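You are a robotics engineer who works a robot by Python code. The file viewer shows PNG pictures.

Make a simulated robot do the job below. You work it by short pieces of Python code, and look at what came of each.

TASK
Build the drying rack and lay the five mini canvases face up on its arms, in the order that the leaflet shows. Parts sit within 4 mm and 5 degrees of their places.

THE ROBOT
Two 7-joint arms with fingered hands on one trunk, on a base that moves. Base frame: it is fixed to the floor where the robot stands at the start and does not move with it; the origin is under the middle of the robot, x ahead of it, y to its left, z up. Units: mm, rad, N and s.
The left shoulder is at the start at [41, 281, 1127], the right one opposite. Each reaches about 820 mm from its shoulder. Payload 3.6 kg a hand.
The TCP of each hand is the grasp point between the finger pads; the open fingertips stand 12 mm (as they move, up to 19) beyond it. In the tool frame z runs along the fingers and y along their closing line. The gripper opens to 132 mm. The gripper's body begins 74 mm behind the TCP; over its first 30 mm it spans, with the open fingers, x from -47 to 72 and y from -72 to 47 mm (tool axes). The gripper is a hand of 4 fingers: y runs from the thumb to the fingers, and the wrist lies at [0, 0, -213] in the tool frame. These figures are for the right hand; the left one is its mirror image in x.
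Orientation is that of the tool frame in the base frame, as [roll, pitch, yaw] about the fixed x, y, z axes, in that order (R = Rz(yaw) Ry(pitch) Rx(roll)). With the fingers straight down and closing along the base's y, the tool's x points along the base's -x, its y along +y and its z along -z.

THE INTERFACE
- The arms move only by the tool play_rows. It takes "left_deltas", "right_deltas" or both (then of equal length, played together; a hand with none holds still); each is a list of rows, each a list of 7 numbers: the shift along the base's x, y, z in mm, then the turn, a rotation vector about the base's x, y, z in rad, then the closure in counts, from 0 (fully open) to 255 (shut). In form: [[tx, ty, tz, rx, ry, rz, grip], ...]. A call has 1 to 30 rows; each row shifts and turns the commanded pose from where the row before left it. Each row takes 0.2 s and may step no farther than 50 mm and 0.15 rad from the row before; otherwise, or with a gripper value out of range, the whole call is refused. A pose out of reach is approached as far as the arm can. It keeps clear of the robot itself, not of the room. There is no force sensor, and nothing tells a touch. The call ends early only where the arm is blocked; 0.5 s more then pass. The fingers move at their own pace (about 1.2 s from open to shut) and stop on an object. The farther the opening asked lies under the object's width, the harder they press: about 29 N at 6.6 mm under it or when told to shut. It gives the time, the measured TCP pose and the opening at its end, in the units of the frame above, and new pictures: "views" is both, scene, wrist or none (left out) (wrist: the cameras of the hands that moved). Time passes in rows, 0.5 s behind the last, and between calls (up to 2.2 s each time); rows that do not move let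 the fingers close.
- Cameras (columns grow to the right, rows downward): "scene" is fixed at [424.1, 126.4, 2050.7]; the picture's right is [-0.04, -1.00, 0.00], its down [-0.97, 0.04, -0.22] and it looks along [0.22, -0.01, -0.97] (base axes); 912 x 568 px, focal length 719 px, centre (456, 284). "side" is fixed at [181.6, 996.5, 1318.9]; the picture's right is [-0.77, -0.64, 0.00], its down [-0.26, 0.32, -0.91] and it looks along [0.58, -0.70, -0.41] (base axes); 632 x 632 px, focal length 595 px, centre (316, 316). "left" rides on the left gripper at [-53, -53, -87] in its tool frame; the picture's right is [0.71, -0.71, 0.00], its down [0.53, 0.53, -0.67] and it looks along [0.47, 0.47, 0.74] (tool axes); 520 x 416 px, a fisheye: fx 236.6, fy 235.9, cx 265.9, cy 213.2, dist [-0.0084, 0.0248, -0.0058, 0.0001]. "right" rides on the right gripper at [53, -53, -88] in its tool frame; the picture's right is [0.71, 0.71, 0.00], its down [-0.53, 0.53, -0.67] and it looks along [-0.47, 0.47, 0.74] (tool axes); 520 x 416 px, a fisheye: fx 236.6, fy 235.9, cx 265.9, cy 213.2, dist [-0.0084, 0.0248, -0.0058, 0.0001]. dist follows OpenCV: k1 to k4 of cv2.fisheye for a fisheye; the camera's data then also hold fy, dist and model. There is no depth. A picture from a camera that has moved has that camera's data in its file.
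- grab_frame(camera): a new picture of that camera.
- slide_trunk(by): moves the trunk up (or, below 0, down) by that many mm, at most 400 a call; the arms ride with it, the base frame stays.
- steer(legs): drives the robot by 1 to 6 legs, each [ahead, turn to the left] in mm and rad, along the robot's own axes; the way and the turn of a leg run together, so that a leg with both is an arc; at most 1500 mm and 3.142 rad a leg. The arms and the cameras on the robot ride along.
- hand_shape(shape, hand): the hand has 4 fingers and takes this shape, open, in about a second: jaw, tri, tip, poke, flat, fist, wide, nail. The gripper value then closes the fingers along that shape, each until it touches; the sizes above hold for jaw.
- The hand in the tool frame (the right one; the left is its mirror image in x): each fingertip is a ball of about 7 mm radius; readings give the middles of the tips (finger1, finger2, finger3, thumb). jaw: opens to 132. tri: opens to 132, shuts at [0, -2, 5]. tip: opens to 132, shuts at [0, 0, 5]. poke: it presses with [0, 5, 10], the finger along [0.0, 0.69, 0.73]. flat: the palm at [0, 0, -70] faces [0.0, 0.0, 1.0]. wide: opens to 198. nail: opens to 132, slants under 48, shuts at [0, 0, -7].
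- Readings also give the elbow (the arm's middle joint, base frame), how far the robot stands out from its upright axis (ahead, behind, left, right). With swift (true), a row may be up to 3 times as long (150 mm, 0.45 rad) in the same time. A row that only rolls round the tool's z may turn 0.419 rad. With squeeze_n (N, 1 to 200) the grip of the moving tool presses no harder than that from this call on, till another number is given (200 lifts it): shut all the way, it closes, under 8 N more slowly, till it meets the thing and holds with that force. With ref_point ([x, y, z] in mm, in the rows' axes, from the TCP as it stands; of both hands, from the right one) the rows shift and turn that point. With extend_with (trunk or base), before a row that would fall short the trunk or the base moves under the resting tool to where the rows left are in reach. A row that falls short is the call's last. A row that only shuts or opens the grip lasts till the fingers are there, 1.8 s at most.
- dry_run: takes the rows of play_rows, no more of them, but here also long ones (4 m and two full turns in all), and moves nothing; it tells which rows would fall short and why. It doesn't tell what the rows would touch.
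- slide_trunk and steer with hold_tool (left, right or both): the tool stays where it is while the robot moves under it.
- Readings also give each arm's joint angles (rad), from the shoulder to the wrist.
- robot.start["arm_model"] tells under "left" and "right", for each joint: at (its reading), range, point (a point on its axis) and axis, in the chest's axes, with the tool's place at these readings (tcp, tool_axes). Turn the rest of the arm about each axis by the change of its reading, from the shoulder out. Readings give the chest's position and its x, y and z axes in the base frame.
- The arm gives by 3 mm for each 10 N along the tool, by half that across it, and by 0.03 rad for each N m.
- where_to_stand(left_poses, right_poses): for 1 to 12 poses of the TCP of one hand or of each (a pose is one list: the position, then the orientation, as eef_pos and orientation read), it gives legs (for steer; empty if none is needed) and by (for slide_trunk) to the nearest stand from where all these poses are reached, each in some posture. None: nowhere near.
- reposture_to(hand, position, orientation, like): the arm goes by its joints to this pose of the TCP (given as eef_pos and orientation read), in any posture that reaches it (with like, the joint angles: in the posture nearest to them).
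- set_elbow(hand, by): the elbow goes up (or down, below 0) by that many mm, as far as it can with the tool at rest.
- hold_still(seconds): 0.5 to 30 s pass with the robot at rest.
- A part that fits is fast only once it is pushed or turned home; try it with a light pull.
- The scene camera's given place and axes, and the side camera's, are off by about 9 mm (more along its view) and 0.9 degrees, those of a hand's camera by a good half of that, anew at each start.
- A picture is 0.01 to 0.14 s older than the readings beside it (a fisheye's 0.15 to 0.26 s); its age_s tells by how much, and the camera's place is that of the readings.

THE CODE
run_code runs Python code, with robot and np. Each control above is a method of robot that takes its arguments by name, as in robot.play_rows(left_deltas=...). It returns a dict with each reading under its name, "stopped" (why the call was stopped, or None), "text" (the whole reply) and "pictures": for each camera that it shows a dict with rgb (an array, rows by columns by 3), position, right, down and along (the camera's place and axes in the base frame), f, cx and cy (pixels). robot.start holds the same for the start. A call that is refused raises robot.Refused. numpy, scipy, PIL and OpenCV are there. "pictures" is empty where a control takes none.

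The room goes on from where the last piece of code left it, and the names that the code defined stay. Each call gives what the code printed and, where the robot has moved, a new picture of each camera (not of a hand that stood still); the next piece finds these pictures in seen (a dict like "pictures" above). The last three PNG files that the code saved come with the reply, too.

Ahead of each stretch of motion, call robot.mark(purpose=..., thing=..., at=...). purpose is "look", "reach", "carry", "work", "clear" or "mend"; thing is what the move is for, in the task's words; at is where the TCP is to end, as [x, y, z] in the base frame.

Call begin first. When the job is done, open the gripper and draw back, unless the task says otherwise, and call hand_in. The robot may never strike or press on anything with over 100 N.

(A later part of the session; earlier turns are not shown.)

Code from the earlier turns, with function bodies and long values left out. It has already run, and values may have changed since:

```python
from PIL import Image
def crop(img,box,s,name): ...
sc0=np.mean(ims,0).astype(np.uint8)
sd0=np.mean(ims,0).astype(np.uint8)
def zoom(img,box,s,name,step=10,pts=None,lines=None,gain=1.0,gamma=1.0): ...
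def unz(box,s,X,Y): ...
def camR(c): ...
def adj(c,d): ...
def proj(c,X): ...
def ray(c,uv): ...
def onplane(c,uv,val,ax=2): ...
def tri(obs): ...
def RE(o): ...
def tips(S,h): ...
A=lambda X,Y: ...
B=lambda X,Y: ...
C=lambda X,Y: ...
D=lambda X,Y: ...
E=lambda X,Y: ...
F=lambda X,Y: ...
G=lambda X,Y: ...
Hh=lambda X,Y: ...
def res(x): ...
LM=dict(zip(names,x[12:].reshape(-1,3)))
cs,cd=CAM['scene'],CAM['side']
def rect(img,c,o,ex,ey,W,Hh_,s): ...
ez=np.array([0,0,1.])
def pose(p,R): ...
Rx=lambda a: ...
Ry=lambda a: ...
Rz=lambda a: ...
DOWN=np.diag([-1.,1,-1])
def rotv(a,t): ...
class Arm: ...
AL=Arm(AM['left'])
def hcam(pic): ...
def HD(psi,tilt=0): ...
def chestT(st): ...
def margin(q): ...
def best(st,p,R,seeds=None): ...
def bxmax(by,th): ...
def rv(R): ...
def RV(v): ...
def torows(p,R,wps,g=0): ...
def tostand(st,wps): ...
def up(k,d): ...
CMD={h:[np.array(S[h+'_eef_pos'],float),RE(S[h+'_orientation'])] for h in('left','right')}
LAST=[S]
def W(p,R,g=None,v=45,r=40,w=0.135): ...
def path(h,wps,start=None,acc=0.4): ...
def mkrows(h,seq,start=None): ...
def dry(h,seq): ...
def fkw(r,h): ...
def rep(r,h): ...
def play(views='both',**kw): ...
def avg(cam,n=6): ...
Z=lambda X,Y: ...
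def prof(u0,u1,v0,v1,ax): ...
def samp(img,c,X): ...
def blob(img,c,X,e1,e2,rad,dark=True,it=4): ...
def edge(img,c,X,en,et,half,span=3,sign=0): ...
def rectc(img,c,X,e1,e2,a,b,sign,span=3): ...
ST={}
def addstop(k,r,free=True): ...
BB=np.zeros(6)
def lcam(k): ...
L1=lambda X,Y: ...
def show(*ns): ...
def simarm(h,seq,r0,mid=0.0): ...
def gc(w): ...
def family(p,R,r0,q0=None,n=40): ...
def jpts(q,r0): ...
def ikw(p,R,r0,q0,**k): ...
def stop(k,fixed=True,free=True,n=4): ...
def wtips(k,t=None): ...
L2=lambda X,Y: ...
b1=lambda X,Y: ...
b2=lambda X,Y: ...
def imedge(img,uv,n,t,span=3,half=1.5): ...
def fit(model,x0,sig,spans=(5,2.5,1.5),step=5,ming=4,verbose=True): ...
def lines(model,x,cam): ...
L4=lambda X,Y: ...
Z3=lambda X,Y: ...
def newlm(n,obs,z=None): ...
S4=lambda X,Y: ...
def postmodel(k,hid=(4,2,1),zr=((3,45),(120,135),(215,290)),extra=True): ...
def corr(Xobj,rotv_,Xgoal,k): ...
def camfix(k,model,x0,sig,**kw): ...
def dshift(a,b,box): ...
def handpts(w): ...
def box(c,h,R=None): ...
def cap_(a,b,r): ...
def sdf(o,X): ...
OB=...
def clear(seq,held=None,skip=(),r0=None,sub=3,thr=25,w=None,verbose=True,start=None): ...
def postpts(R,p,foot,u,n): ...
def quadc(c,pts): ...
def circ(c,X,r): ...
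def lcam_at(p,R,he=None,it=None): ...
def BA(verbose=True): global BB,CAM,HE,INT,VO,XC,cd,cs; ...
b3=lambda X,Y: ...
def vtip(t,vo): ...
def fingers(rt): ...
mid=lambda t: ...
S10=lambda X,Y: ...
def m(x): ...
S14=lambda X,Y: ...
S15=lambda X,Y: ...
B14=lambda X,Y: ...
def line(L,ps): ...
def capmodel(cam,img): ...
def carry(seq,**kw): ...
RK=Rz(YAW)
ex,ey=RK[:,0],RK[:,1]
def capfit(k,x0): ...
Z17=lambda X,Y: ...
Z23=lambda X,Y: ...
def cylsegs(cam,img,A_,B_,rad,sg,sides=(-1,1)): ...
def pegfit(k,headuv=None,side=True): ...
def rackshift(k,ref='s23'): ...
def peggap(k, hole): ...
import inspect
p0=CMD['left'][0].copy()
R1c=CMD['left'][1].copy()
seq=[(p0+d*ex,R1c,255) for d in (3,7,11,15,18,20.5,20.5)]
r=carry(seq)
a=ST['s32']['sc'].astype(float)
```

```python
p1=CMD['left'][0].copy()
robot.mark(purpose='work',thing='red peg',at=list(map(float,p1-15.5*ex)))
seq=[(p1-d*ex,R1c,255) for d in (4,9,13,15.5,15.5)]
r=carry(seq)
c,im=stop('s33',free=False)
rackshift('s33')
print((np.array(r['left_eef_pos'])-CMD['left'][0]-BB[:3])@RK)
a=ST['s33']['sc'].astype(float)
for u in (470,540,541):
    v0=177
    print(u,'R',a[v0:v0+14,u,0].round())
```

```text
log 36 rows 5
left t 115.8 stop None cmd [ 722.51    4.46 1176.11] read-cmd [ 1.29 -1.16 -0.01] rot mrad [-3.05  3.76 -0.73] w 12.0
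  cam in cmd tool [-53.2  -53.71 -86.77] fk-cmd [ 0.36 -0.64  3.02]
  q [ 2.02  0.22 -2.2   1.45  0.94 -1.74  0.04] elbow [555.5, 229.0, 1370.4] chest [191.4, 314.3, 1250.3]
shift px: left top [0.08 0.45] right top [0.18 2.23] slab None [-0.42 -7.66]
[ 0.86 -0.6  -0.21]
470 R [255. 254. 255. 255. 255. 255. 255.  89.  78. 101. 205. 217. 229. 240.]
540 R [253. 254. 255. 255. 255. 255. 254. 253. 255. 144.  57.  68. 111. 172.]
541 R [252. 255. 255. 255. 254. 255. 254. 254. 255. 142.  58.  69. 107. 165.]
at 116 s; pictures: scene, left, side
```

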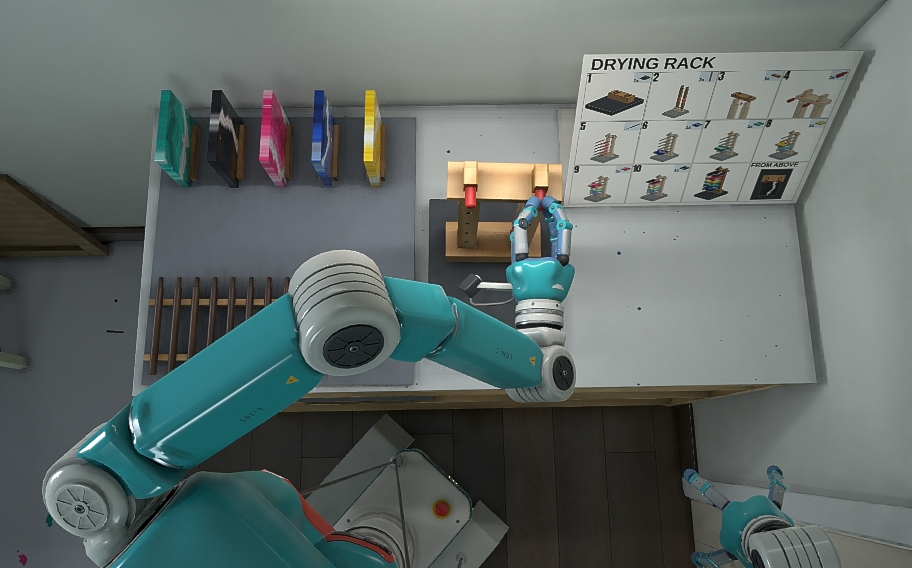

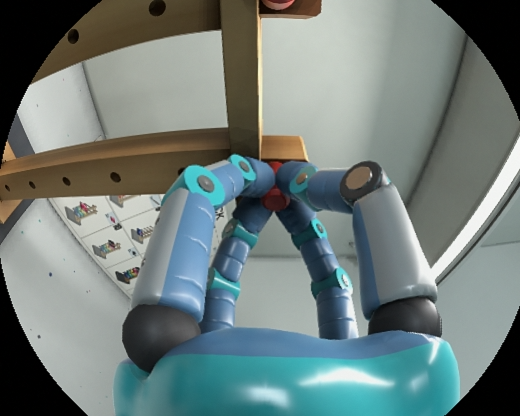

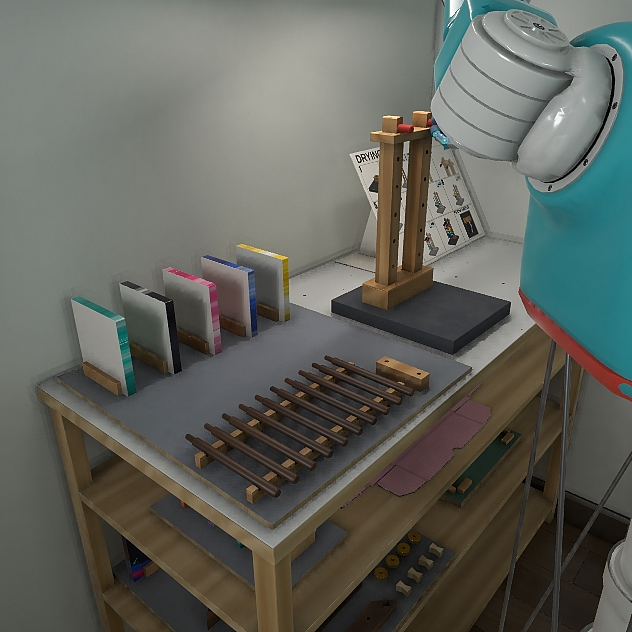

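```python
print(type(sc0), type(sd0))
g=lambda a:a['rgb'] if isinstance(a,dict) else a
zoom(g(sc0),(135,262,335,392),6,'z1.png')
zoom(ST['s33']['sd'],(170,340,440,510),4,'z2.png')
ims=[ST[k]['img'] for k in ('s1','s22','s29')]
Image.fromarray(np.concatenate(ims,1)).save('z3.png')
for k in ST:
    c=lcam(k);uv=proj(c,np.array([[725,480,845.],[557,627,845],[720,341,845]]));print(k,ST[k]['p'].round(),uv.round().tolist())
```

```text
<class 'numpy.ndarray'> <class 'numpy.ndarray'>
s0 [ 326.  414. 1062.] [[37.0, -14.0], [71.0, 113.0], [89.0, -98.0]]
s1 [ 710.  387. 1180.] [[258.0, 127.0], [332.0, 190.0], [261.0, 53.0]]
s2 [ 778.  200. 1000.] [[196.0, -135.0], [59.0, -151.0], [197.0, -22.0]]
s3 [782. 211. 853.] [[129.0, -223.0], [-27.0, -167.0], [100.0, -59.0]]
s4 [ 757.    2. 1028.] [[20.0, -226.0], [47.0, -164.0], [-47.0, -171.0]]
s5 [ 757.    2. 1007.] [[37.0, -235.0], [67.0, -157.0], [-31.0, -188.0]]
s6 [756.   2. 974.] [[80.0, -254.0], [110.0, -164.0], [15.0, -221.0]]
s7 [756.   3. 974.] [[77.0, -253.0], [106.0, -163.0], [13.0, -219.0]]
s8 [853. 420. 901.] [[395.0, -67.0], [567.0, -138.0], [103.0, -56.0]]
s9 [863. 419. 851.] [[455.0, -105.0], [600.0, -139.0], [33.0, -77.0]]
s10 [ 761.   92. 1058.] [[-89.0, -144.0], [-14.0, -10.0], [-156.0, -35.0]]
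s11 [ 762.   92. 1038.] [[-50.0, -178.0], [-1.0, -80.0], [-123.0, -75.0]]
s12 [ 762.   93. 1004.] [[-12.0, -206.0], [46.0, -83.0], [-99.0, -115.0]]
s13 [ 762.   93. 1004.] [[-15.0, -205.0], [41.0, -82.0], [-100.0, -112.0]]
s14 [801. 408. 841.] [[77.0, 74.0], [-86.0, -14.0], [162.0, 279.0]]
s15 [ 767.   46. 1220.] [[233.0, -127.0], [143.0, -153.0], [233.0, -70.0]]
s16 [800. 404. 841.] [[77.0, 63.0], [-86.0, -21.0], [160.0, 275.0]]
s17 [ 767.   47. 1215.] [[233.0, -127.0], [142.0, -153.0], [233.0, -70.0]]
s18 [ 765.   48. 1203.] [[233.0, -131.0], [140.0, -156.0], [232.0, -72.0]]
s19 [ 766.   48. 1166.] [[229.0, -142.0], [132.0, -165.0], [229.0, -81.0]]
s20 [ 766.   48. 1166.] [[230.0, -143.0], [132.0, -166.0], [229.0, -82.0]]
s21 [ 767.   48. 1169.] [[230.0, -141.0], [133.0, -164.0], [229.0, -80.0]]
s22 [631. 295. 875.] [[443.0, -120.0], [126.0, -228.0], [427.0, 99.0]]
s23 [ 702.   95. 1177.] [[-82.0, -97.0], [-113.0, -112.0], [-98.0, 1.0]]
s24 [ 720.   94. 1177.] [[-93.0, -94.0], [-120.0, -99.0], [-111.0, 6.0]]
s25 [ 729.   93. 1176.] [[-99.0, -93.0], [-121.0, -93.0], [-119.0, 9.0]]
s26 [ 736.   94. 1178.] [[-104.0, -90.0], [-123.0, -88.0], [-125.0, 13.0]]
s27 [ 736.   95. 1177.] [[-105.0, -90.0], [-124.0, -87.0], [-125.0, 13.0]]
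s28 [ 726.   93. 1176.] [[-97.0, -94.0], [-119.0, -97.0], [-116.0, 7.0]]
s29 [571. 297. 875.] [[519.0, -69.0], [224.0, -249.0], [490.0, 118.0]]
s30 [ 701.    4. 1176.] [[-60.0, -142.0], [-76.0, -146.0], [-92.0, -67.0]]
s31 [ 717.    4. 1176.] [[-73.0, -142.0], [-81.0, -128.0], [-108.0, -64.0]]
s32 [ 732.    3. 1176.] [[-81.0, -139.0], [-83.0, -119.0], [-118.0, -60.0]]
s33 [ 724.    3. 1176.] [[-76.0, -141.0], [-82.0, -125.0], [-112.0, -63.0]]
at 116 s; pictures: z1.png, z2.png, z3.png
```

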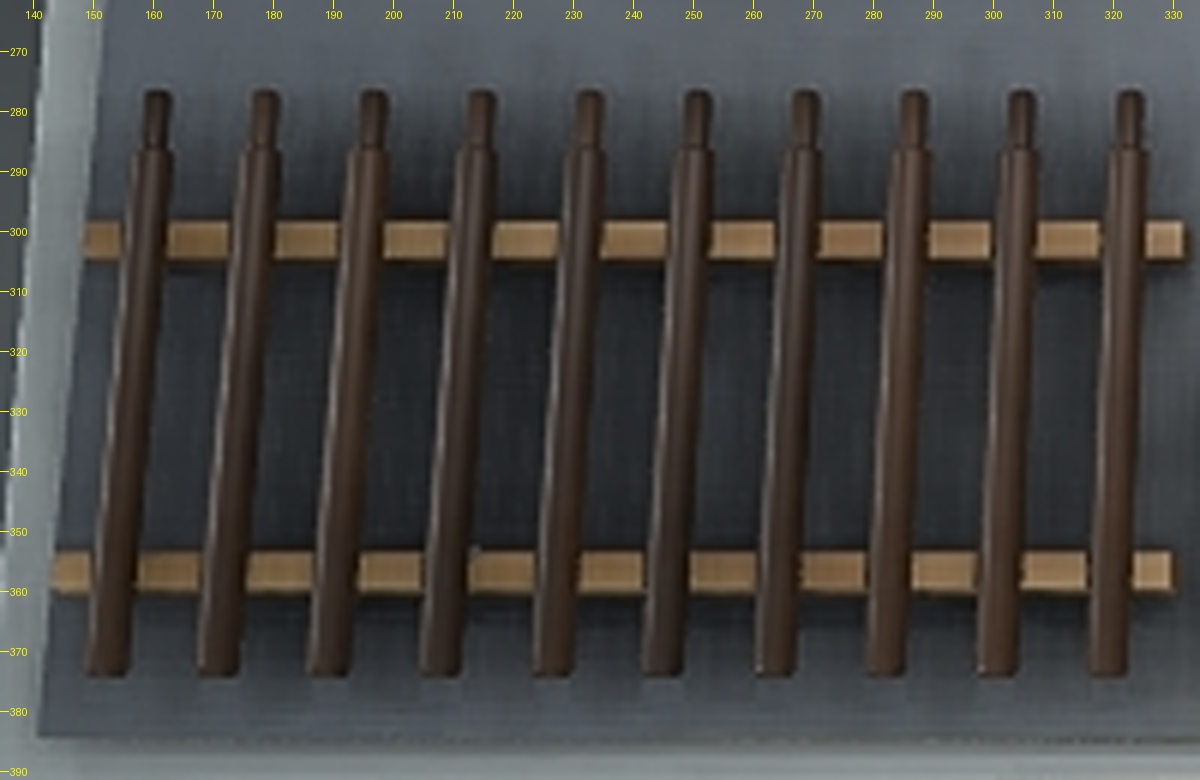

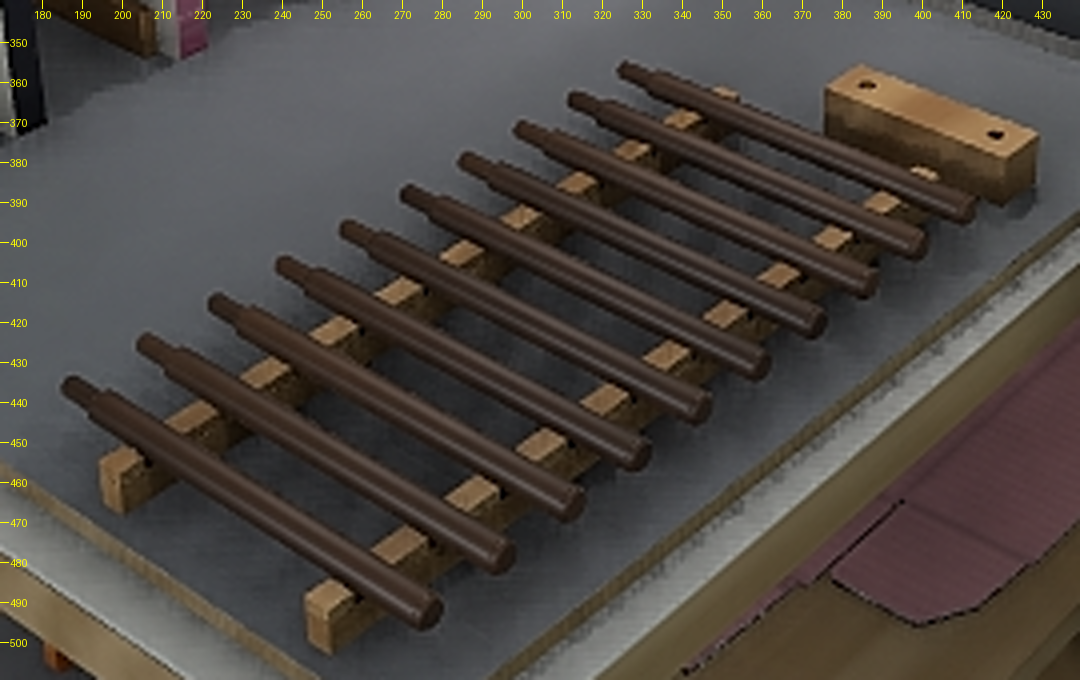

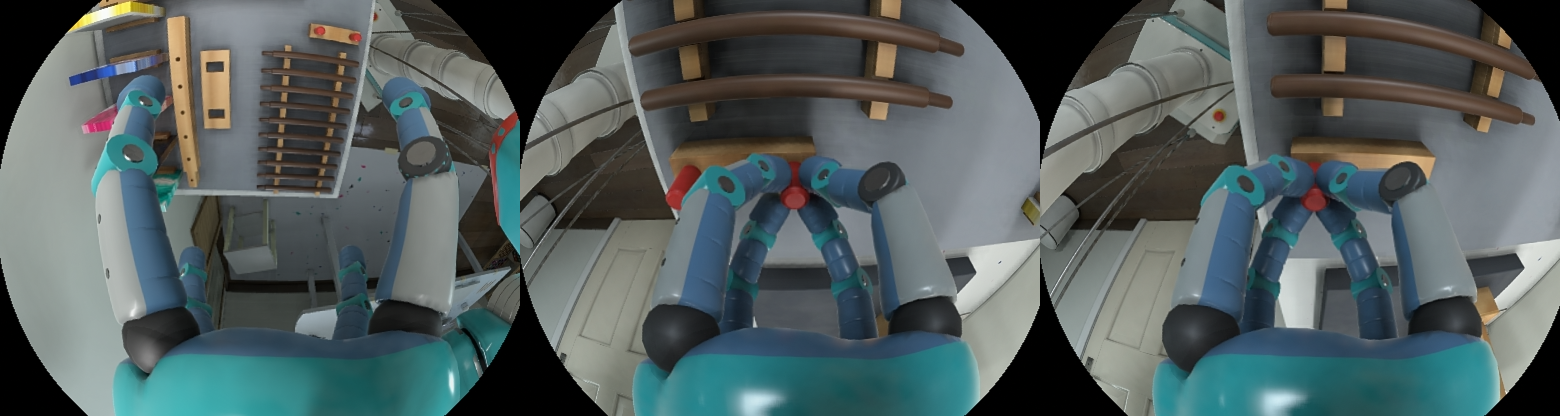

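```python
def endseg(cam,img,C,u,rad,sg,half=0.45):
    """silhouette of a flat circular end with outward normal u: short tangent piece"""
    d=cam['p']-C;facing=d@u>0;d=d-u*(d@u);d/=np.linalg.norm(d);n=np.cross(u,d)
    P=C+(-d if facing else d)*rad*0.97
    return [(cam,img,P-n*rad*half,P+n*rad*half,sg)]
def rodm(x):
    u=Rz(x[3])@np.array([1.,0,0]);v=np.cross(ez,u);sg=[]
    for i in range(10):
        S=x[:3]+v*x[4]*(9-i)+ez*x[7]*(9-i)/9;T=lambda s:S+u*s
        sg+=cylsegs(cs,sc0,T(-95),T(-40),x[8],.5)+cylsegs(cs,sc0,T(3),T(14),4,.7)
        sg+=endseg(cs,sc0,T(x[5]),u,3.2,.7)+endseg(cs,sc0,T(-x[6]),-u,5,.7)
        sg+=cylsegs(cd,ST['s33']['sd'],T(-95),T(-45),x[8],.5)+cylsegs(cd,ST['s33']['sd'],T(3),T(14),4,.7)
        sg+=endseg(cd,ST['s33']['sd'],T(x[5]),u,3.2,.7)+endseg(cd,ST['s33']['sd'],T(-x[6]),-u,5,.7)
        if i>=8:
            for k in('s22','s29'):
                c=lcam(k);im=ST[k]['img']
                sg+=cylsegs(c,im,T(-140),T(-5),x[8],.25)
                sg+=endseg(c,im,T(-x[6]),-u,5,.4)
                if k=='s22' or i==9: sg+=cylsegs(c,im,T(3),T(14),4,.4)+endseg(c,im,T(x[5]),u,3.2,.4)
    return sg,[]
xr=fit(rodm,[702.7,340.3,847,-2.0,31,18,150,0,6],[3,3,3,1,.5,2,2,1,.3],spans=(3,2,1.5),step=3,ming=2,verbose=False)
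print(xr,fit.sd)
def drawsegs(sg,img,box,s,name,**k):
    L=[[tuple(proj(c,A_+(B_-A_)*t)) for t in np.linspace(0,1,8)] for c,im,A_,B_,_ in sg if im is img]
    return zoom(img,box,s,name,lines=L,**k)
sg=rodm(xr)[0]
drawsegs(sg,sc0,(135,262,335,392),6,'z1.png');drawsegs(sg,ST['s33']['sd'],(170,340,440,510),4,'z2.png');drawsegs(sg,ST['s22']['img'],(90,0,450,140),3.5,'z3.png',step=20);
```

```text
[702.27 340.29 847.08  -1.79  30.97  17.75 149.49  -0.11   5.39] [1.32 0.06 0.14 0.03 0.02 1.32 1.32 0.29 0.03]
at 116 s; pictures: z1.png, z2.png, z3.png
```

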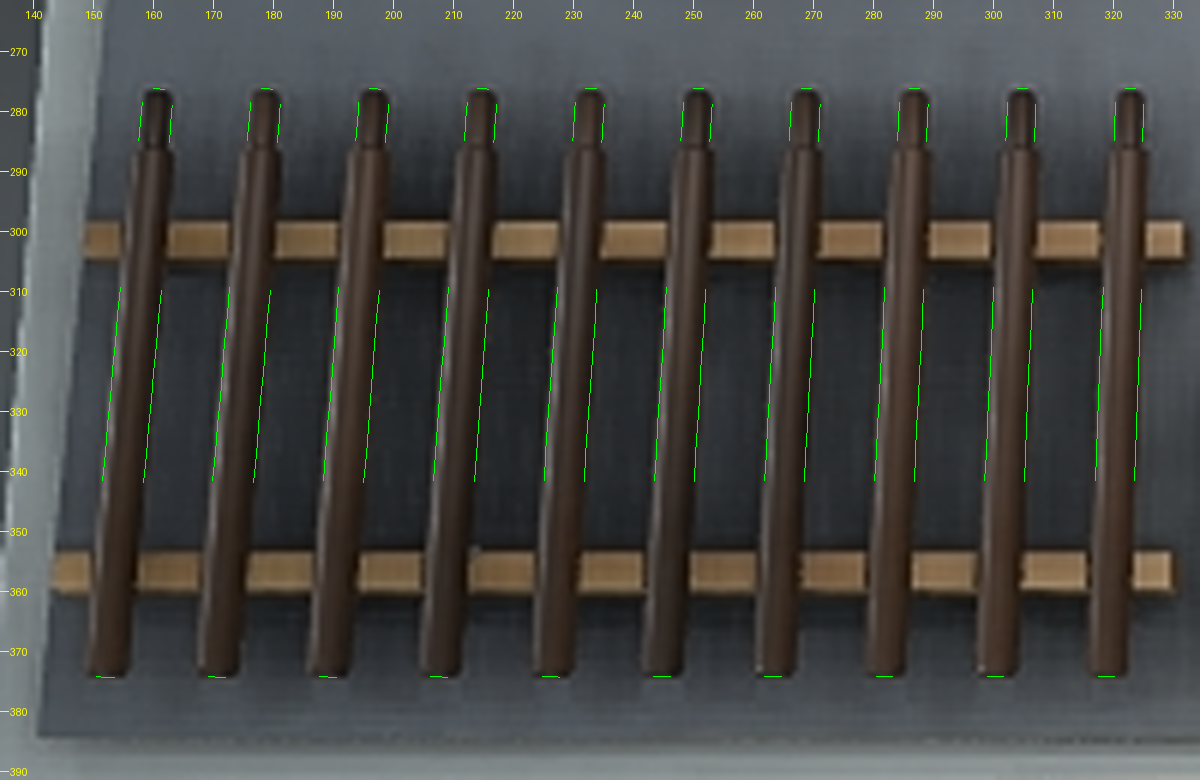

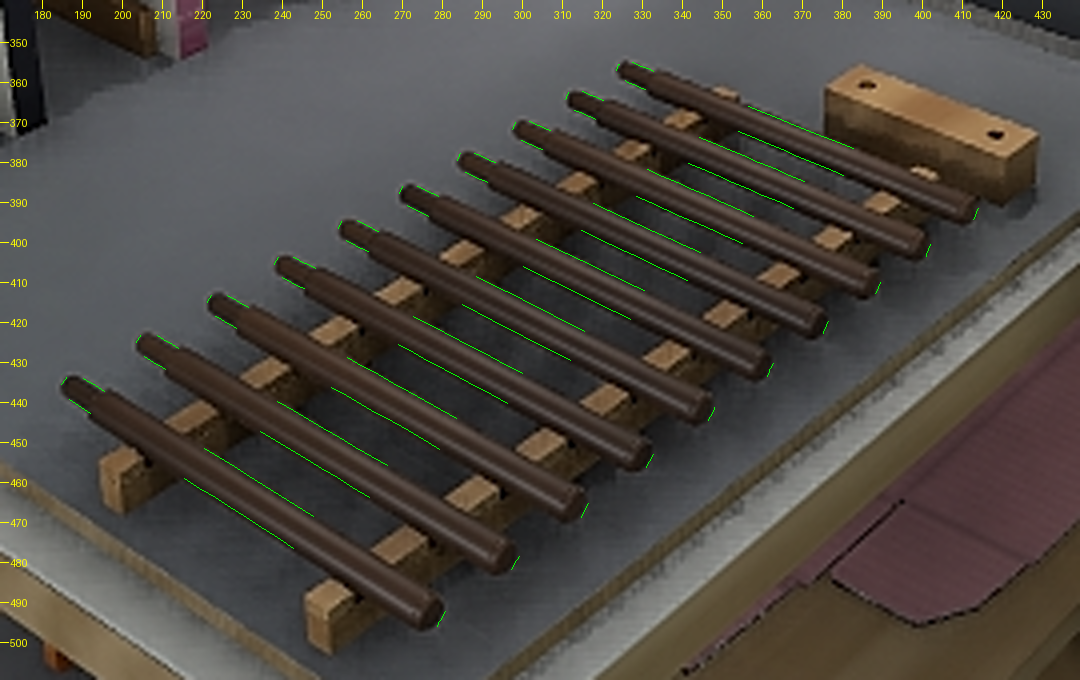

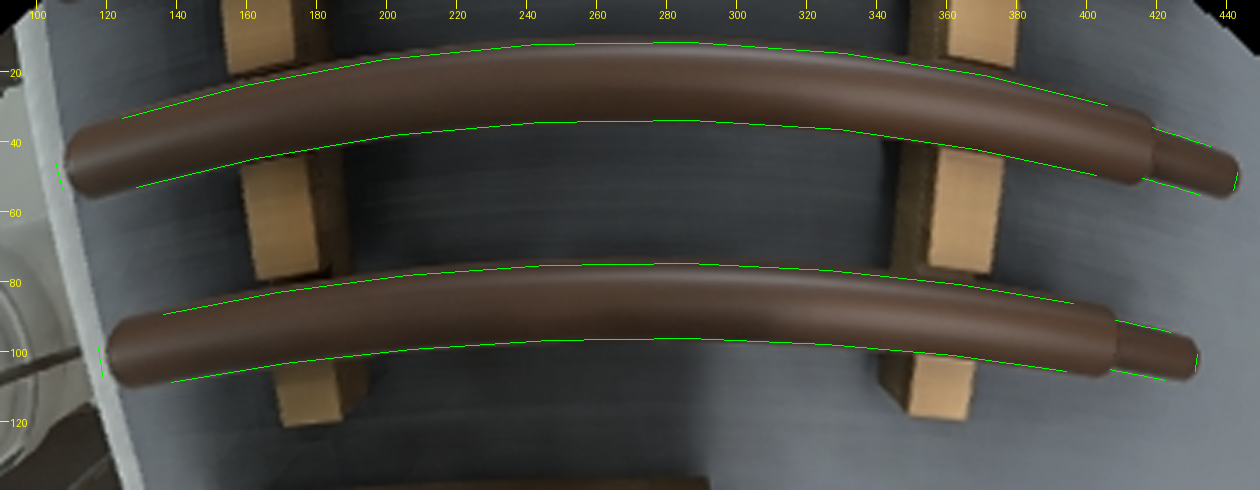

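```python
RR=Rz(-1.85);ru=RR[:,0];rw=RR[:,1]
SH=[np.array([702.3,340.5,847.0])+rw*30.98*(9-i) for i in range(10)]
OB.pop('rods',None)
for i in range(10): OB['rod%d'%i]=cap_(SH[i]-144*ru,SH[i]+12*ru,6)
for n,s in(('railF',-24.5),('railN',-118)): OB[n]=box((SH[0]+SH[9])/2+s*ru+[0,0,-10.3],[6,158,9.3],RR)
OB['pegR']=cap_(LM['R0']-7*ex,LM['R0']-18*ex,7)
GD=79.  # grip point behind the shoulder
HOLES=['R5','L5','R4','L4','R3','L3','R2','L2','R1','L1']
def Rrod(lean,psi,Y=RK): return Y@Rx(-lean)@Rz(psi)@DOWN
def rodheld(psi,gd=GD):
    R=Rz(psi)@DOWN;a=R.T@np.array([1.,0,0])
    return np.array([[*(a*s+[0,0,4]),6] for s in np.linspace(gd-144,gd+12,16)])
def pickpose(i,lean=20,psi=225):
    R=Rrod(lean,psi,RR);return SH[i]-GD*ru-4.3*R[:,2]-BB[:3],R
def inspose(h,lean,psi=225,gap=0):
    R=Rrod(lean,psi);return LM[h]-(GD+gap)*ex-4.3*R[:,2]-BB[:3],R
r0=LAST[0];p0,R0=CMD['left']
for psi in(225,135):
  for lean in(20,55):
    print('=== psi',psi,'lean',lean)
    pg,Rg=pickpose(0,20,psi)
    s1=path('left',[W(p0-45*ex,R0,gc(30),r=15),W([610,200,1100],Rrod(0,psi)@np.eye(3) if False else RV(0.5*rv(Rg@R0.T))@R0,r=100),W(pg-50*Rg[:,2],Rg,r=30),W(pg,Rg,v=20)],start=(p0,R0,gc(30)))
    f=clear(s1,skip=('pegR','rod0'),start=(p0,R0,gc(30)))
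    for h in('R5','L5','R3','R1','L1'):
        pi,Ri=inspose(h,lean,psi);pp=pi-26*ex
        s2=path('left',[W(pg+[0,0,50],Rg,r=30),W(pp+[-10,60,0],Ri,r=40),W(pp,Ri,r=5),W(pi,Ri,v=10)],start=(pg,Rg,255))
        print(h,end=' ');clear(s2,skip=('rod0','rod1','railF','railN','table'),r0=f,start=(pg,Rg,255),w=14)
```

```text
=== psi 225 lean 20
rows 24 {('hand', 'postR'): (20.4, 0), ('hand', 'cap'): (10.7, 0), ('hand', 'railN'): (3.2, 23), ('hand', 'rod1'): (3.7, 23), ('hand', 'table'): (6.4, 23), ('hand', 'railF'): (17.7, 23)} 
 margins [0.92 0.07 0.02 0.02 0.02 0.08 1.56] ikerr 132.4 qend [ 1.23  2.1  -2.55  2.09  2.81 -0.14 -1.38] elbow [ 572.  743. 1352.]
R5 rows 19 {('arm', 'cap'): (8.8, 18), ('arm', 'pegL'): (7.3, 18), ('arm', 'postL'): (14.5, 18), ('arm', 'postR'): (34.1, 18), ('arm', 'pegR'): (36.0, 18), ('hand', 'pegL'): (17.3, 18), ('hand', 'cap'): (18.8, 18), ('hand', 'postL'): (24.5, 18)} 
 margins [0.02 0.02 0.02 0.18 0.02 1.67 1.57] ikerr 283.0 qend [-1.13  2.55  0.91  1.6   1.95 -0.33  0.96] elbow [ 667.  517. 1400.]
L5 rows 17 {('arm', 'cap'): (21.3, 16), ('arm', 'postL'): (34.2, 16), ('arm', 'pegL'): (36.0, 16)} 
 margins [0.02 0.02 0.02 0.18 0.02 1.77 1.57] ikerr 198.1 qend [-1.13  2.55  0.59  1.77  2.31 -0.08  0.65] elbow [ 670.  524. 1394.]
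R3 rows 19 {('arm', 'pegL'): (10.1, 18), ('arm', 'cap'): (26.9, 18), ('arm', 'postL'): (22.1, 18), ('arm', 'postR'): (40.4, 18), ('arm', 'pegR'): (38.1, 18), ('hand', 'pegL'): (20.1, 18)} 
 margins [0.02 0.02 0.02 0.11 0.02 1.39 1.57] ikerr 187.2 qend [-1.13  2.55  1.08  1.54  2.07 -0.62  0.83] elbow [ 665.  515. 1404.]
R1 rows 20 {('hand', 'pegR'): (18.8, 19)} 
 margins [0.02 0.02 0.02 0.04 0.02 1.1  1.57] ikerr 174.1 qend [-1.13  2.55  1.27  1.45  2.11 -0.91  0.79] elbow [ 663.  514. 1409.]
L1 rows 18 {('hand', 'pegL'): (18.6, 17)} 
 margins [0.02 0.02 0.02 0.02 0.02 1.1  1.57] ikerr 69.5 qend [-1.13  2.55  1.24  1.66  2.06 -0.91  0.79] elbow [ 663.  514. 1408.]
=== psi 225 lean 55
rows 24 {('hand', 'postR'): (20.4, 0), ('hand', 'cap'): (10.7, 0), ('hand', 'railN'): (3.2, 23), ('hand', 'rod1'): (3.7, 23), ('hand', 'table'): (6.4, 23), ('hand', 'railF'): (17.7, 23)} 
 margins [0.92 0.07 0.02 0.02 0.02 0.08 1.56] ikerr 132.4 qend [ 1.23  2.1  -2.55  2.09  2.81 -0.14 -1.38] elbow [ 572.  743. 1352.]
R5 rows 19 {('arm', 'postL'): (42.9, 18)} 
 margins [0.02 0.02 0.02 0.17 0.02 1.33 1.57] ikerr 254.8 qend [-1.13  2.55  0.7   1.8   2.2   0.62  0.56] elbow [ 669.  521. 1396.]
L5 rows 17 {} 
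 margins [1.72 0.4  0.02 0.18 0.02 1.68 1.57] ikerr 32.8 qend [ 1.19  1.09 -1.79  1.86  2.75  0.23 -0.52] elbow [ 724.  495. 1231.]
R3 rows 19 {('arm', 'cap'): (25.7, 18), ('arm', 'postL'): (42.8, 18), ('arm', 'pegL'): (39.1, 18)} 
 margins [0.02 0.02 0.02 0.12 0.02 1.65 1.57] ikerr 151.9 qend [-1.13  2.55  0.85  1.78  2.23  0.29  0.55] elbow [ 668.  518. 1399.]
R1 rows 20 {('hand', 'pegR'): (17.5, 19), ('hand', 'pegL'): (19.9, 19), ('arm', 'cap'): (56.3, 19), ('arm', 'postL'): (56.7, 19), ('arm', 'pegL'): (57.9, 19)} 
 margins [0.02 0.02 0.02 0.04 0.02 1.78 1.57] ikerr 116.7 qend [-1.13  2.55  0.97  1.76  2.84  0.01  0.02] elbow [ 667.  517. 1402.]
L1 rows 18 {('hand', 'pegL'): (17.3, 17)} 
 margins [0.06 0.02 0.02 0.02 0.02 1.78 1.57] ikerr 26.1 qend [-1.09  2.55  0.89  1.97  2.36  0.01  0.38] elbow [ 664.  518. 1407.]
=== psi 135 lean 20
rows 21 {('hand', 'postR'): (20.5, 0), ('hand', 'cap'): (10.8, 0), ('hand', 'railN'): (3.2, 20), ('hand', 'rod1'): (3.7, 20), ('hand', 'table'): (6.4, 20), ('hand', 'railF'): (17.7, 20)} 
 margins [0.74 0.02 0.02 0.02 0.02 0.17 0.02] ikerr 189.7 qend [ 1.27  2.11 -2.55  2.08  2.8  -0.16 -2.94] elbow [ 572.  744. 1351.]
R5 rows 19 {('arm', 'cap'): (8.8, 18), ('arm', 'pegL'): (7.3, 18), ('arm', 'postL'): (14.5, 18), ('arm', 'postR'): (34.1, 18), ('arm', 'pegR'): (36.0, 18), ('hand', 'pegL'): (17.3, 18), ('hand', 'cap'): (18.8, 18), ('hand', 'postL'): (24.5, 18)} 
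 margins [0.02 0.02 0.02 0.18 0.02 1.67 0.02] ikerr 283.0 qend [-1.13  2.55  0.91  1.6   1.95 -0.33 -0.61] elbow [ 667.  517. 1400.]
L5 rows 17 {('arm', 'cap'): (21.3, 16), ('arm', 'postL'): (34.2, 16), ('arm', 'pegL'): (36.0, 16)} 
 margins [0.02 0.02 0.02 0.18 0.02 1.76 0.02] ikerr 198.1 qend [-1.13  2.55  0.59  1.77  2.31 -0.08 -0.92] elbow [ 670.  524. 1394.]
R3 rows 19 {('arm', 'pegL'): (10.1, 18), ('arm', 'cap'): (26.9, 18), ('arm', 'postL'): (22.1, 18), ('arm', 'postR'): (40.4, 18), ('arm', 'pegR'): (38.1, 18), ('hand', 'pegL'): (20.1, 18)} 
 margins [0.02 0.02 0.02 0.11 0.02 1.39 0.02] ikerr 187.2 qend [-1.13  2.55  1.08  1.54  2.07 -0.62 -0.74] elbow [ 665.  515. 1404.]
R1 rows 20 {('hand', 'pegR'): (18.8, 19)} 
 margins [0.02 0.02 0.02 0.04 0.02 1.1  0.02] ikerr 174.1 qend [-1.13  2.55  1.27  1.45  2.11 -0.91 -0.78] elbow [ 663.  514. 1409.]
L1 rows 18 {('hand', 'pegL'): (18.6, 17)} 
 margins [0.02 0.02 0.02 0.02 0.02 1.1  0.02] ikerr 69.4 qend [-1.13  2.55  1.24  1.66  2.06 -0.91 -0.78] elbow [ 663.  514. 1408.]
=== psi 135 lean 55
rows 21 {('hand', 'postR'): (20.5, 0), ('hand', 'cap'): (10.8, 0), ('hand', 'railN'): (3.2, 20), ('hand', 'rod1'): (3.7, 20), ('hand', 'table'): (6.4, 20), ('hand', 'railF'): (17.7, 20)} 
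 margins [0.74 0.02 0.02 0.02 0.02 0.17 0.02] ikerr 189.7 qend [ 1.27  2.11 -2.55  2.08  2.8  -0.16 -2.94] elbow [ 572.  744. 1351.]
R5 rows 19 {('arm', 'postL'): (42.9, 18)} 
 margins [0.02 0.02 0.02 0.18 0.02 1.33 0.02] ikerr 254.9 qend [-1.13  2.55  0.7   1.8   2.2   0.62 -1.01] elbow [ 669.  521. 1396.]
L5 rows 17 {} 
 margins [1.71 0.4  0.02 0.18 0.02 1.67 0.02] ikerr 31.2 qend [ 1.23  1.08 -1.84  1.86  2.65  0.24 -1.97] elbow [ 724.  490. 1237.]
R3 rows 19 {('arm', 'cap'): (25.7, 18), ('arm', 'postL'): (42.8, 18), ('arm', 'pegL'): (39.1, 18)} 
 margins [0.02 0.02 0.02 0.12 0.02 1.65 0.02] ikerr 151.9 qend [-1.13  2.55  0.85  1.78  2.23  0.29 -1.02] elbow [ 668.  518. 1399.]
R1 rows 20 {('hand', 'pegR'): (17.5, 19), ('hand', 'pegL'): (19.9, 19), ('arm', 'cap'): (56.3, 19), ('arm', 'postL'): (56.7, 19), ('arm', 'pegL'): (57.9, 19)} 
 margins [0.02 0.02 0.02 0.03 0.02 1.78 0.02] ikerr 116.7 qend [-1.13  2.55  0.97  1.76  2.84  0.01 -1.55] elbow [ 667.  517. 1402.]
L1 rows 18 {('hand', 'pegL'): (17.3, 17)} 
 margins [1.13 0.36 0.02 0.02 0.02 1.08 0.02] ikerr 27.7 qend [ 0.76  1.11 -0.59  2.1   1.24 -0.89 -0.59] elbow [ 707.  553. 1178.]
at 116 s; pictures: none, as the robot has not moved
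```

```python
print(AL.rng.T); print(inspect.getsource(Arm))
r0=LAST[0]
print({k:v for k,v in r0.items() if k not in('pictures','text') and not k.startswith('right')})
print(robot.start['text'][:3000])
```

```text
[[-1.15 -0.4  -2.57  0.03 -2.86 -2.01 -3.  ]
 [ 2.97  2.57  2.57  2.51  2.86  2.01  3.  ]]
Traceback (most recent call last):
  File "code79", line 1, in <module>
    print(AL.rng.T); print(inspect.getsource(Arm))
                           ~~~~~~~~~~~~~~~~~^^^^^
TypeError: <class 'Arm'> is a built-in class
at 116 s; pictures: none, as the robot has not moved
```

```python
r0=LAST[0]
print({k:v for k,v in r0.items() if k not in('pictures','text') and not k.startswith('right')})
print(robot.start['text'][:2500])
print(jpts(np.array(r0['left_joint angles']),r0)[2])
```

```text
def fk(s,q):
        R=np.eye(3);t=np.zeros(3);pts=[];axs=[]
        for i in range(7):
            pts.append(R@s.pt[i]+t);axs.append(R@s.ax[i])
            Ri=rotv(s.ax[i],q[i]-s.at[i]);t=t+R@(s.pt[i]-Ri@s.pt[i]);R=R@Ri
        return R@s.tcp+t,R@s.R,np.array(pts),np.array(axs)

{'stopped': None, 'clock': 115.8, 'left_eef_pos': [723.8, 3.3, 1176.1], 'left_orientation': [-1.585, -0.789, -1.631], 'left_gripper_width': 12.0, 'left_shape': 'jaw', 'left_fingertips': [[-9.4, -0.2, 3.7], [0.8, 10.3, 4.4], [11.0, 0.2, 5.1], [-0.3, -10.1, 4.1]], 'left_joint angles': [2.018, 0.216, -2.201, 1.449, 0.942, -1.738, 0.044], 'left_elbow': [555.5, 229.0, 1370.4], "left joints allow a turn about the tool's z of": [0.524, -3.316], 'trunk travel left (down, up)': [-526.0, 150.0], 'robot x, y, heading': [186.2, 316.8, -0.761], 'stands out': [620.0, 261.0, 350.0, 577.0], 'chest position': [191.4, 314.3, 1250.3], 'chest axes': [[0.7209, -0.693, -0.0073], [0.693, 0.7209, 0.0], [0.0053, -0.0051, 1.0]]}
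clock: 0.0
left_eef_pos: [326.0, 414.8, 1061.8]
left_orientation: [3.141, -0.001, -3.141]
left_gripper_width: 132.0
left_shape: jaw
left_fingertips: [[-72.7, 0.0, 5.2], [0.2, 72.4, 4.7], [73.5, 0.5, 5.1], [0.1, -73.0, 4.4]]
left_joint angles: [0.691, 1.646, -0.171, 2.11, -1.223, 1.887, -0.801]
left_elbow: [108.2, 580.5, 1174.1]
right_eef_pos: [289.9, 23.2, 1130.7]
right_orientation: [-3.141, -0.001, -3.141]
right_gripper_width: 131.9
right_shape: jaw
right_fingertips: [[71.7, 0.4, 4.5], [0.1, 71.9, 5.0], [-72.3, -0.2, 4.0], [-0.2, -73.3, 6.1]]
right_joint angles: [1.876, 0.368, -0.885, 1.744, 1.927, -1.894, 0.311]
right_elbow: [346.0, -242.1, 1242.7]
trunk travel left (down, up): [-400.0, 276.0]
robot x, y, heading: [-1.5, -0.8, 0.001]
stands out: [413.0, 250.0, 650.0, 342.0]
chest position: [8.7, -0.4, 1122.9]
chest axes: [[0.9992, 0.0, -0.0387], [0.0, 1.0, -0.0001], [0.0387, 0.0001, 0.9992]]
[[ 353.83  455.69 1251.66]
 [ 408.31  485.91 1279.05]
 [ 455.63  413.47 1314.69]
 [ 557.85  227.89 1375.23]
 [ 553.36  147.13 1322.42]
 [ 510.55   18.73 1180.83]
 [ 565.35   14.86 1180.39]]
at 116 s; pictures: none, as the robot has not moved
```

```python
rng_=np.random.default_rng(1)
def withtrunk(r0,dz,dxy=(0,0)):
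    f=dict(r0);f['chest position']=list(np.array(r0['chest position'])+[dxy[0],dxy[1],dz]);return f
def sols(p,R,r0,n=40):
    out=[]
    for i in range(n):
        q0=AL.rng[:,0]+rng_.random(7)*(AL.rng[:,1]-AL.rng[:,0])
        q,e=ikw(p,R,r0,q0,it=50,mid=0.15)
        if e<0.5:
            if all(np.abs(q-o).max()>0.5 for o in out): out.append(q)
    return sorted(out,key=lambda q:-margin(q).min())
def showsol(n,p,R,r0,k=4):
    print(n)
    for q in sols(p,R,r0)[:k]: print('    ',q,'m %.2f'%margin(q).min(),'elb',jpts(q,r0)[2][3].round())
r0=LAST[0]
for dz in(0,130):
    print('######## dz',dz);f=withtrunk(r0,dz)
    for i in(0,5,9): showsol('pick %d'%i,*pickpose(i,20,225),f)
    for h,l in(('R5',55),('L5',55),('R1',55),('L1',55),('R5',12),('R1',12),('L1',20)): showsol('%s lean %d'%(h,l),*inspose(h,l,225),f)
```

```text
######## dz 0
pick 0
     [ 0.27  1.94 -1.72  2.05  0.72  0.2   0.83] m 0.47 elb [ 612.  720. 1339.]
     [ 0.02  1.94 -1.47  2.05 -2.39 -0.2  -2.32] m 0.47 elb [ 613.  719. 1339.]
     [-0.73  0.46  0.71  2.02  1.15 -1.58 -0.57] m 0.42 elb [ 348.  741. 1046.]
     [ 0.72  1.95 -2.17  2.04 -2.5  -0.19 -2.26] m 0.36 elb [ 610.  721. 1338.]
pick 5
     [-0.63  0.87  0.14  2.24  1.04 -1.22  0.14] m 0.27 elb [ 456.  770. 1090.]
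     [-0.24  1.7  -0.74  2.26  0.9  -0.42  0.83] m 0.25 elb [ 617.  731. 1270.]
     [ 1.11  1.72 -2.29  2.27  0.21 -0.26  1.58] m 0.25 elb [ 662.  673. 1307.]
     [ 0.28  1.76 -1.34  2.28 -2.45  0.33 -2.07] m 0.23 elb [ 637.  708. 1288.]
pick 9
     [-0.14  1.04 -0.38  2.24  0.88 -1.18  0.65] m 0.28 elb [ 576.  701. 1082.]
     [-0.13  1.06 -0.4   2.24 -2.26  1.16 -2.48] m 0.28 elb [ 581.  701. 1087.]
     [ 1.33  1.34 -2.29  2.25  0.33 -0.46  1.84] m 0.26 elb [ 715.  564. 1284.]
     [ 1.12  1.42 -2.02  2.26 -2.61  0.52 -1.58] m 0.25 elb [ 706.  597. 1263.]
R5 lean 55
     [ 0.65  0.67 -0.82  1.6   0.96 -0.62  0.74] m 0.91 elb [ 657.  472. 1065.]
     [ 1.09  0.85 -1.51  1.61  0.56 -0.24  1.63] m 0.90 elb [ 710.  440. 1180.]
     [ 1.25  0.85 -1.74  1.61  0.02 -0.2   2.31] m 0.70 elb [ 713.  420. 1213.]
     [ 0.42  0.26 -0.26  1.59  0.8  -1.02  0.29] m 0.66 elb [557. 439. 985.]
L5 lean 55
     [ 0.31  0.7  -0.48  1.84  1.   -0.79  0.51] m 0.67 elb [ 614.  555. 1025.]
     [ 0.81  1.08 -1.28  1.86  0.68 -0.29  1.33] m 0.65 elb [ 705.  539. 1162.]
     [ 0.78  1.07 -1.23  1.86 -2.4   0.3  -1.89] m 0.46 elb [ 703.  542. 1156.]
     [ 1.25  1.08 -1.87  1.86  2.61  0.25 -0.35] m 0.25 elb [ 724.  487. 1240.]
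R1 lean 55
     [ 0.93  0.82 -0.66  1.85  1.12 -0.98  0.97] m 0.66 elb [ 705.  457. 1156.]
     [ 1.21  1.03 -1.1   1.87 -1.93  0.67 -1.99] m 0.65 elb [ 724.  470. 1245.]
     [ 0.77  0.55 -0.34  1.85 -2.17  1.27 -2.36] m 0.65 elb [ 662.  422. 1086.]
     [ 1.81  1.06 -1.92  1.87  1.02 -0.19  1.69] m 0.64 elb [ 703.  443. 1377.]
L1 lean 55
     [ 0.55  0.45 -0.01  2.09  0.98 -1.56  0.64] m 0.42 elb [ 622.  453. 1030.]
     [ 0.75  1.1  -0.58  2.1   1.24 -0.9   0.98] m 0.41 elb [ 707.  553. 1176.]
     [ 0.8   1.15 -0.65  2.11 -1.89  0.84 -2.13] m 0.41 elb [ 710.  556. 1192.]
     [ 1.94  1.3  -2.15  2.12  0.53 -0.12  2.11] m 0.40 elb [ 695.  520. 1402.]
R5 lean 12
     [ 1.24  0.54 -1.28  1.23  1.36 -1.2   0.86] m 0.81 elb [ 675.  336. 1189.]
     [ 1.35  0.56 -1.46  1.23 -1.64  1.09 -2.26] m 0.74 elb [ 678.  329. 1217.]
     [ 1.66  0.5  -2.04  1.22  2.02 -0.74  0.8 ] m 0.53 elb [ 657.  293. 1296.]
     [ 0.94  0.32 -0.64  1.21  0.83 -1.57  0.67] m 0.43 elb [ 628.  334. 1097.]
R1 lean 12
     [ 1.88  0.71 -1.76  1.31  2.05 -1.14  0.81] m 0.81 elb [ 662.  337. 1386.]
     [ 2.    0.67 -1.97  1.31 -0.9   1.03 -2.42] m 0.58 elb [ 644.  329. 1413.]
     [ 1.54  0.67 -1.16  1.31 -1.55  1.5  -2.25] m 0.51 elb [ 686.  338. 1297.]
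     [ 1.54  0.67 -1.15  1.31  1.59 -1.5   0.9 ] m 0.50 elb [ 686.  338. 1296.]
L1 lean 20
     [ 1.52  1.08 -1.28  1.81  1.67 -1.23  1.01] m 0.70 elb [ 719.  457. 1324.]
     [ 1.71  1.1  -1.53  1.81 -1.36  1.08 -2.16] m 0.70 elb [ 709.  456. 1365.]
     [ 1.34  1.01 -1.01  1.8  -1.59  1.4  -2.13] m 0.61 elb [ 723.  451. 1278.]
     [ 1.15  0.87 -0.71  1.8   1.4  -1.63  0.99] m 0.38 elb [ 718.  435. 1220.]
######## dz 130
pick 0
     [-0.2   1.5  -1.19  1.66  0.21  0.13  1.25] m 0.85 elb [ 601.  742. 1335.]
     [-0.41  1.44 -0.87  1.65 -0.71  0.16  2.09] m 0.74 elb [ 575.  760. 1327.]
     [-0.46  1.42 -0.8   1.65  2.27 -0.19 -0.92] m 0.59 elb [ 568.  764. 1324.]
     [-0.67  0.51  0.4   1.64  1.12 -1.18 -0.72] m 0.48 elb [ 372.  737. 1168.]
pick 5
     [-0.46  0.93 -0.3   1.85  0.96 -0.79  0.11] m 0.67 elb [ 496.  747. 1205.]
     [-0.49  0.35  0.21  1.85  0.76 -1.28 -0.36] m 0.66 elb [ 379.  672. 1116.]
     [-0.07  1.32 -1.    1.87  0.8  -0.38  0.7 ] m 0.65 elb [ 606.  718. 1279.]
     [ 0.41  1.39 -1.65  1.88  0.13 -0.24  1.57] m 0.64 elb [ 659.  668. 1309.]
pick 9
     [-0.27  0.37 -0.08  1.83  0.59 -1.26 -0.01] m 0.68 elb [ 430.  627. 1094.]
     [ 0.15  1.07 -1.    1.85  0.72 -0.69  0.82] m 0.66 elb [ 619.  656. 1215.]
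     [ 0.65  1.16 -1.7   1.86  0.43 -0.46  1.46] m 0.65 elb [ 686.  591. 1275.]
     [ 0.18  1.09 -1.06  1.85 -2.43  0.67 -2.28] m 0.43 elb [ 626.  652. 1221.]
R5 lean 55
     [ 0.68  0.55 -1.12  1.18  1.31 -0.22  0.37] m 0.95 elb [ 638.  440. 1179.]
     [ 0.88  0.61 -1.5   1.19 -0.1  -0.02  2.09] m 0.91 elb [ 665.  416. 1222.]
     [ 1.    0.6  -1.72  1.19  1.84  0.13  0.34] m 0.84 elb [ 673.  396. 1247.]
     [ 0.86  0.61 -1.45  1.19 -2.33  0.03 -2.  ] m 0.53 elb [ 663.  420. 1217.]
L5 lean 55
     [ 0.36  0.67 -0.78  1.46  1.25 -0.39  0.19] m 1.06 elb [ 611.  537. 1149.]
     [ 0.7   0.84 -1.39  1.47 -0.14 -0.05  1.99] m 1.01 elb [ 677.  506. 1223.]
     [ 0.86  0.85 -1.65  1.47  1.94  0.17  0.07] m 0.92 elb [ 692.  481. 1251.]
     [ 0.74  0.85 -1.46  1.47  2.38  0.07 -0.48] m 0.48 elb [ 681.  500. 1231.]
R1 lean 55
     [ 0.62  0.61 -0.58  1.73  0.94 -0.9   0.72] m 0.78 elb [ 650.  465. 1187.]
     [ 1.37  0.95 -1.72  1.75  0.46 -0.24  1.95] m 0.76 elb [ 721.  433. 1390.]
     [ 1.02  0.92 -1.22  1.75 -2.2   0.46 -1.94] m 0.66 elb [ 713.  465. 1309.]
     [ 0.6   0.57 -0.53  1.73 -2.22  0.94 -2.47] m 0.54 elb [ 640.  462. 1177.]
L1 lean 55
     [ 0.3   0.45 -0.15  1.97  0.92 -1.22  0.43] m 0.54 elb [ 576.  511. 1120.]
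     [ 0.56  1.   -0.74  1.99  1.04 -0.67  0.88] m 0.53 elb [ 682.  563. 1247.]
     [ 0.81  1.15 -1.09  2.   -2.2   0.45 -2.  ] m 0.52 elb [ 708.  555. 1312.]
     [ 1.37  1.2  -1.82  2.    0.01 -0.22  2.33] m 0.51 elb [ 724.  508. 1414.]
R5 lean 12
     [ 1.06  0.33 -1.27  0.86  1.25 -1.01  0.67] m 0.73 elb [ 627.  316. 1245.]
     [ 0.88  0.21 -0.76  0.85  0.8  -1.22  0.53] m 0.61 elb [ 595.  323. 1200.]
     [ 1.35  0.31 -1.98  0.86  1.94 -0.68  0.66] m 0.58 elb [ 630.  279. 1311.]
     [ 1.19  0.35 -1.58  0.86 -1.62  0.87 -2.44] m 0.56 elb [ 635.  303. 1275.]
R1 lean 12
     [ 1.62  0.63 -1.71  1.31  1.8  -1.    0.88] m 0.85 elb [ 678.  325. 1432.]
     [ 1.39  0.62 -1.32  1.31 -1.65  1.25 -2.24] m 0.76 elb [ 686.  339. 1371.]
     [ 1.71  0.61 -1.87  1.31 -1.21  0.91 -2.29] m 0.70 elb [ 669.  316. 1454.]
     [ 1.22  0.55 -1.02  1.31  1.27 -1.45  0.86] m 0.56 elb [ 678.  340. 1321.]
L1 lean 20
     [ 1.47  1.01 -1.6   1.8  -1.63  0.89 -2.08] m 0.71 elb [ 720.  440. 1426.]
     [ 1.67  0.98 -1.88  1.8   1.63 -0.71  1.07] m 0.68 elb [ 710.  421. 1469.]
     [ 0.93  0.83 -0.83  1.79 -1.95  1.42 -2.2 ] m 0.59 elb [ 704.  455. 1284.]
     [ 0.78  0.64 -0.55  1.78  1.01 -1.64  0.82] m 0.36 elb [ 673.  441. 1225.]
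at 116 s; pictures: none, as the robot has not moved
```

```python
r0=LAST[0];p0,R0=CMD['left']
s_ret=path('left',[W(p0-50*ex+[0,6,0],R0,gc(30))],start=(p0,R0,gc(30)))
f1=clear(s_ret,skip=('pegR',),start=(p0,R0,gc(30)))
pg,Rg=pickpose(0,20,225);ppre=pg-55*Rg[:,2]
for t,q,e in family(ppre,Rg,r0,[-0.73,0.46,0.71,2.02,1.15,-1.58,-0.57],n=12): print(t,q,'%.2f'%margin(q).min(),e.round())
```

```text
rows 3 {('hand', 'postR'): (18.8, 0), ('hand', 'cap'): (9.1, 0)} 
 margins [0.93 0.57 0.38 0.98 1.87 0.14 2.91] ikerr 0.0 qend [ 2.04  0.17 -2.13  1.53  0.99 -1.86  0.09] elbow [ 542.  220. 1377.]
-12 [-1.54  1.37  0.54  2.04  1.94 -0.55 -0.58] -0.39 [ 477.  808. 1327.]
-11 [-1.47  1.31  0.54  2.05  1.86 -0.62 -0.53] -0.32 [ 462.  815. 1313.]
-10 [-1.41  1.24  0.54  2.05  1.79 -0.7  -0.5 ] -0.26 [ 447.  820. 1296.]
-9 [-1.34  1.17  0.55  2.05  1.73 -0.79 -0.47] -0.19 [ 431.  824. 1277.]
-8 [-1.28  1.09  0.56  2.06  1.67 -0.89 -0.46] -0.13 [ 416.  827. 1256.]
-7 [-1.22  1.01  0.58  2.06  1.61 -0.98 -0.45] -0.07 [ 402.  826. 1234.]
-6 [-1.16  0.94  0.61  2.07  1.56 -1.08 -0.44] -0.01 [ 389.  824. 1210.]
-5 [-1.1   0.86  0.64  2.07  1.52 -1.18 -0.45] 0.05 [ 378.  819. 1186.]
-4 [-1.04  0.79  0.67  2.07  1.47 -1.28 -0.45] 0.12 [ 368.  811. 1162.]
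-3 [-0.97  0.72  0.71  2.08  1.42 -1.38 -0.47] 0.18 [ 361.  801. 1137.]
-2 [-0.91  0.65  0.75  2.08  1.38 -1.48 -0.48] 0.24 [ 355.  790. 1114.]
-1 [-0.85  0.58  0.79  2.08  1.33 -1.57 -0.51] 0.30 [ 352.  776. 1090.]
1 [-0.72  0.46  0.89  2.09  1.23 -1.76 -0.56] 0.25 [ 352.  743. 1048.]
2 [-0.65  0.4   0.94  2.09  1.18 -1.85 -0.6 ] 0.16 [ 355.  725. 1029.]
3 [-0.58  0.35  1.    2.09  1.12 -1.94 -0.64] 0.07 [ 360.  707. 1012.]
4 [-0.51  0.31  1.05  2.1   1.06 -2.02 -0.68] -0.01 [367. 688. 997.]
5 [-0.44  0.27  1.11  2.1   1.   -2.1  -0.73] -0.09 [375. 668. 984.]
6 [-0.37  0.23  1.17  2.1   0.93 -2.17 -0.79] -0.16 [384. 650. 973.]
7 [-0.3   0.21  1.22  2.1   0.85 -2.23 -0.86] -0.22 [395. 632. 964.]
8 [-0.24  0.18  1.28  2.1   0.77 -2.29 -0.92] -0.28 [406. 614. 958.]
9 [-0.17  0.16  1.34  2.1   0.69 -2.34 -1.  ] -0.33 [417. 598. 953.]
10 [-0.11  0.15  1.39  2.11  0.6  -2.38 -1.08] -0.37 [428. 583. 949.]
11 [-0.05  0.14  1.44  2.11  0.51 -2.41 -1.16] -0.41 [440. 568. 947.]
12 [ 0.    0.14  1.49  2.11  0.42 -2.44 -1.25] -0.44 [451. 555. 946.]
at 116 s; pictures: none, as the robot has not moved
```

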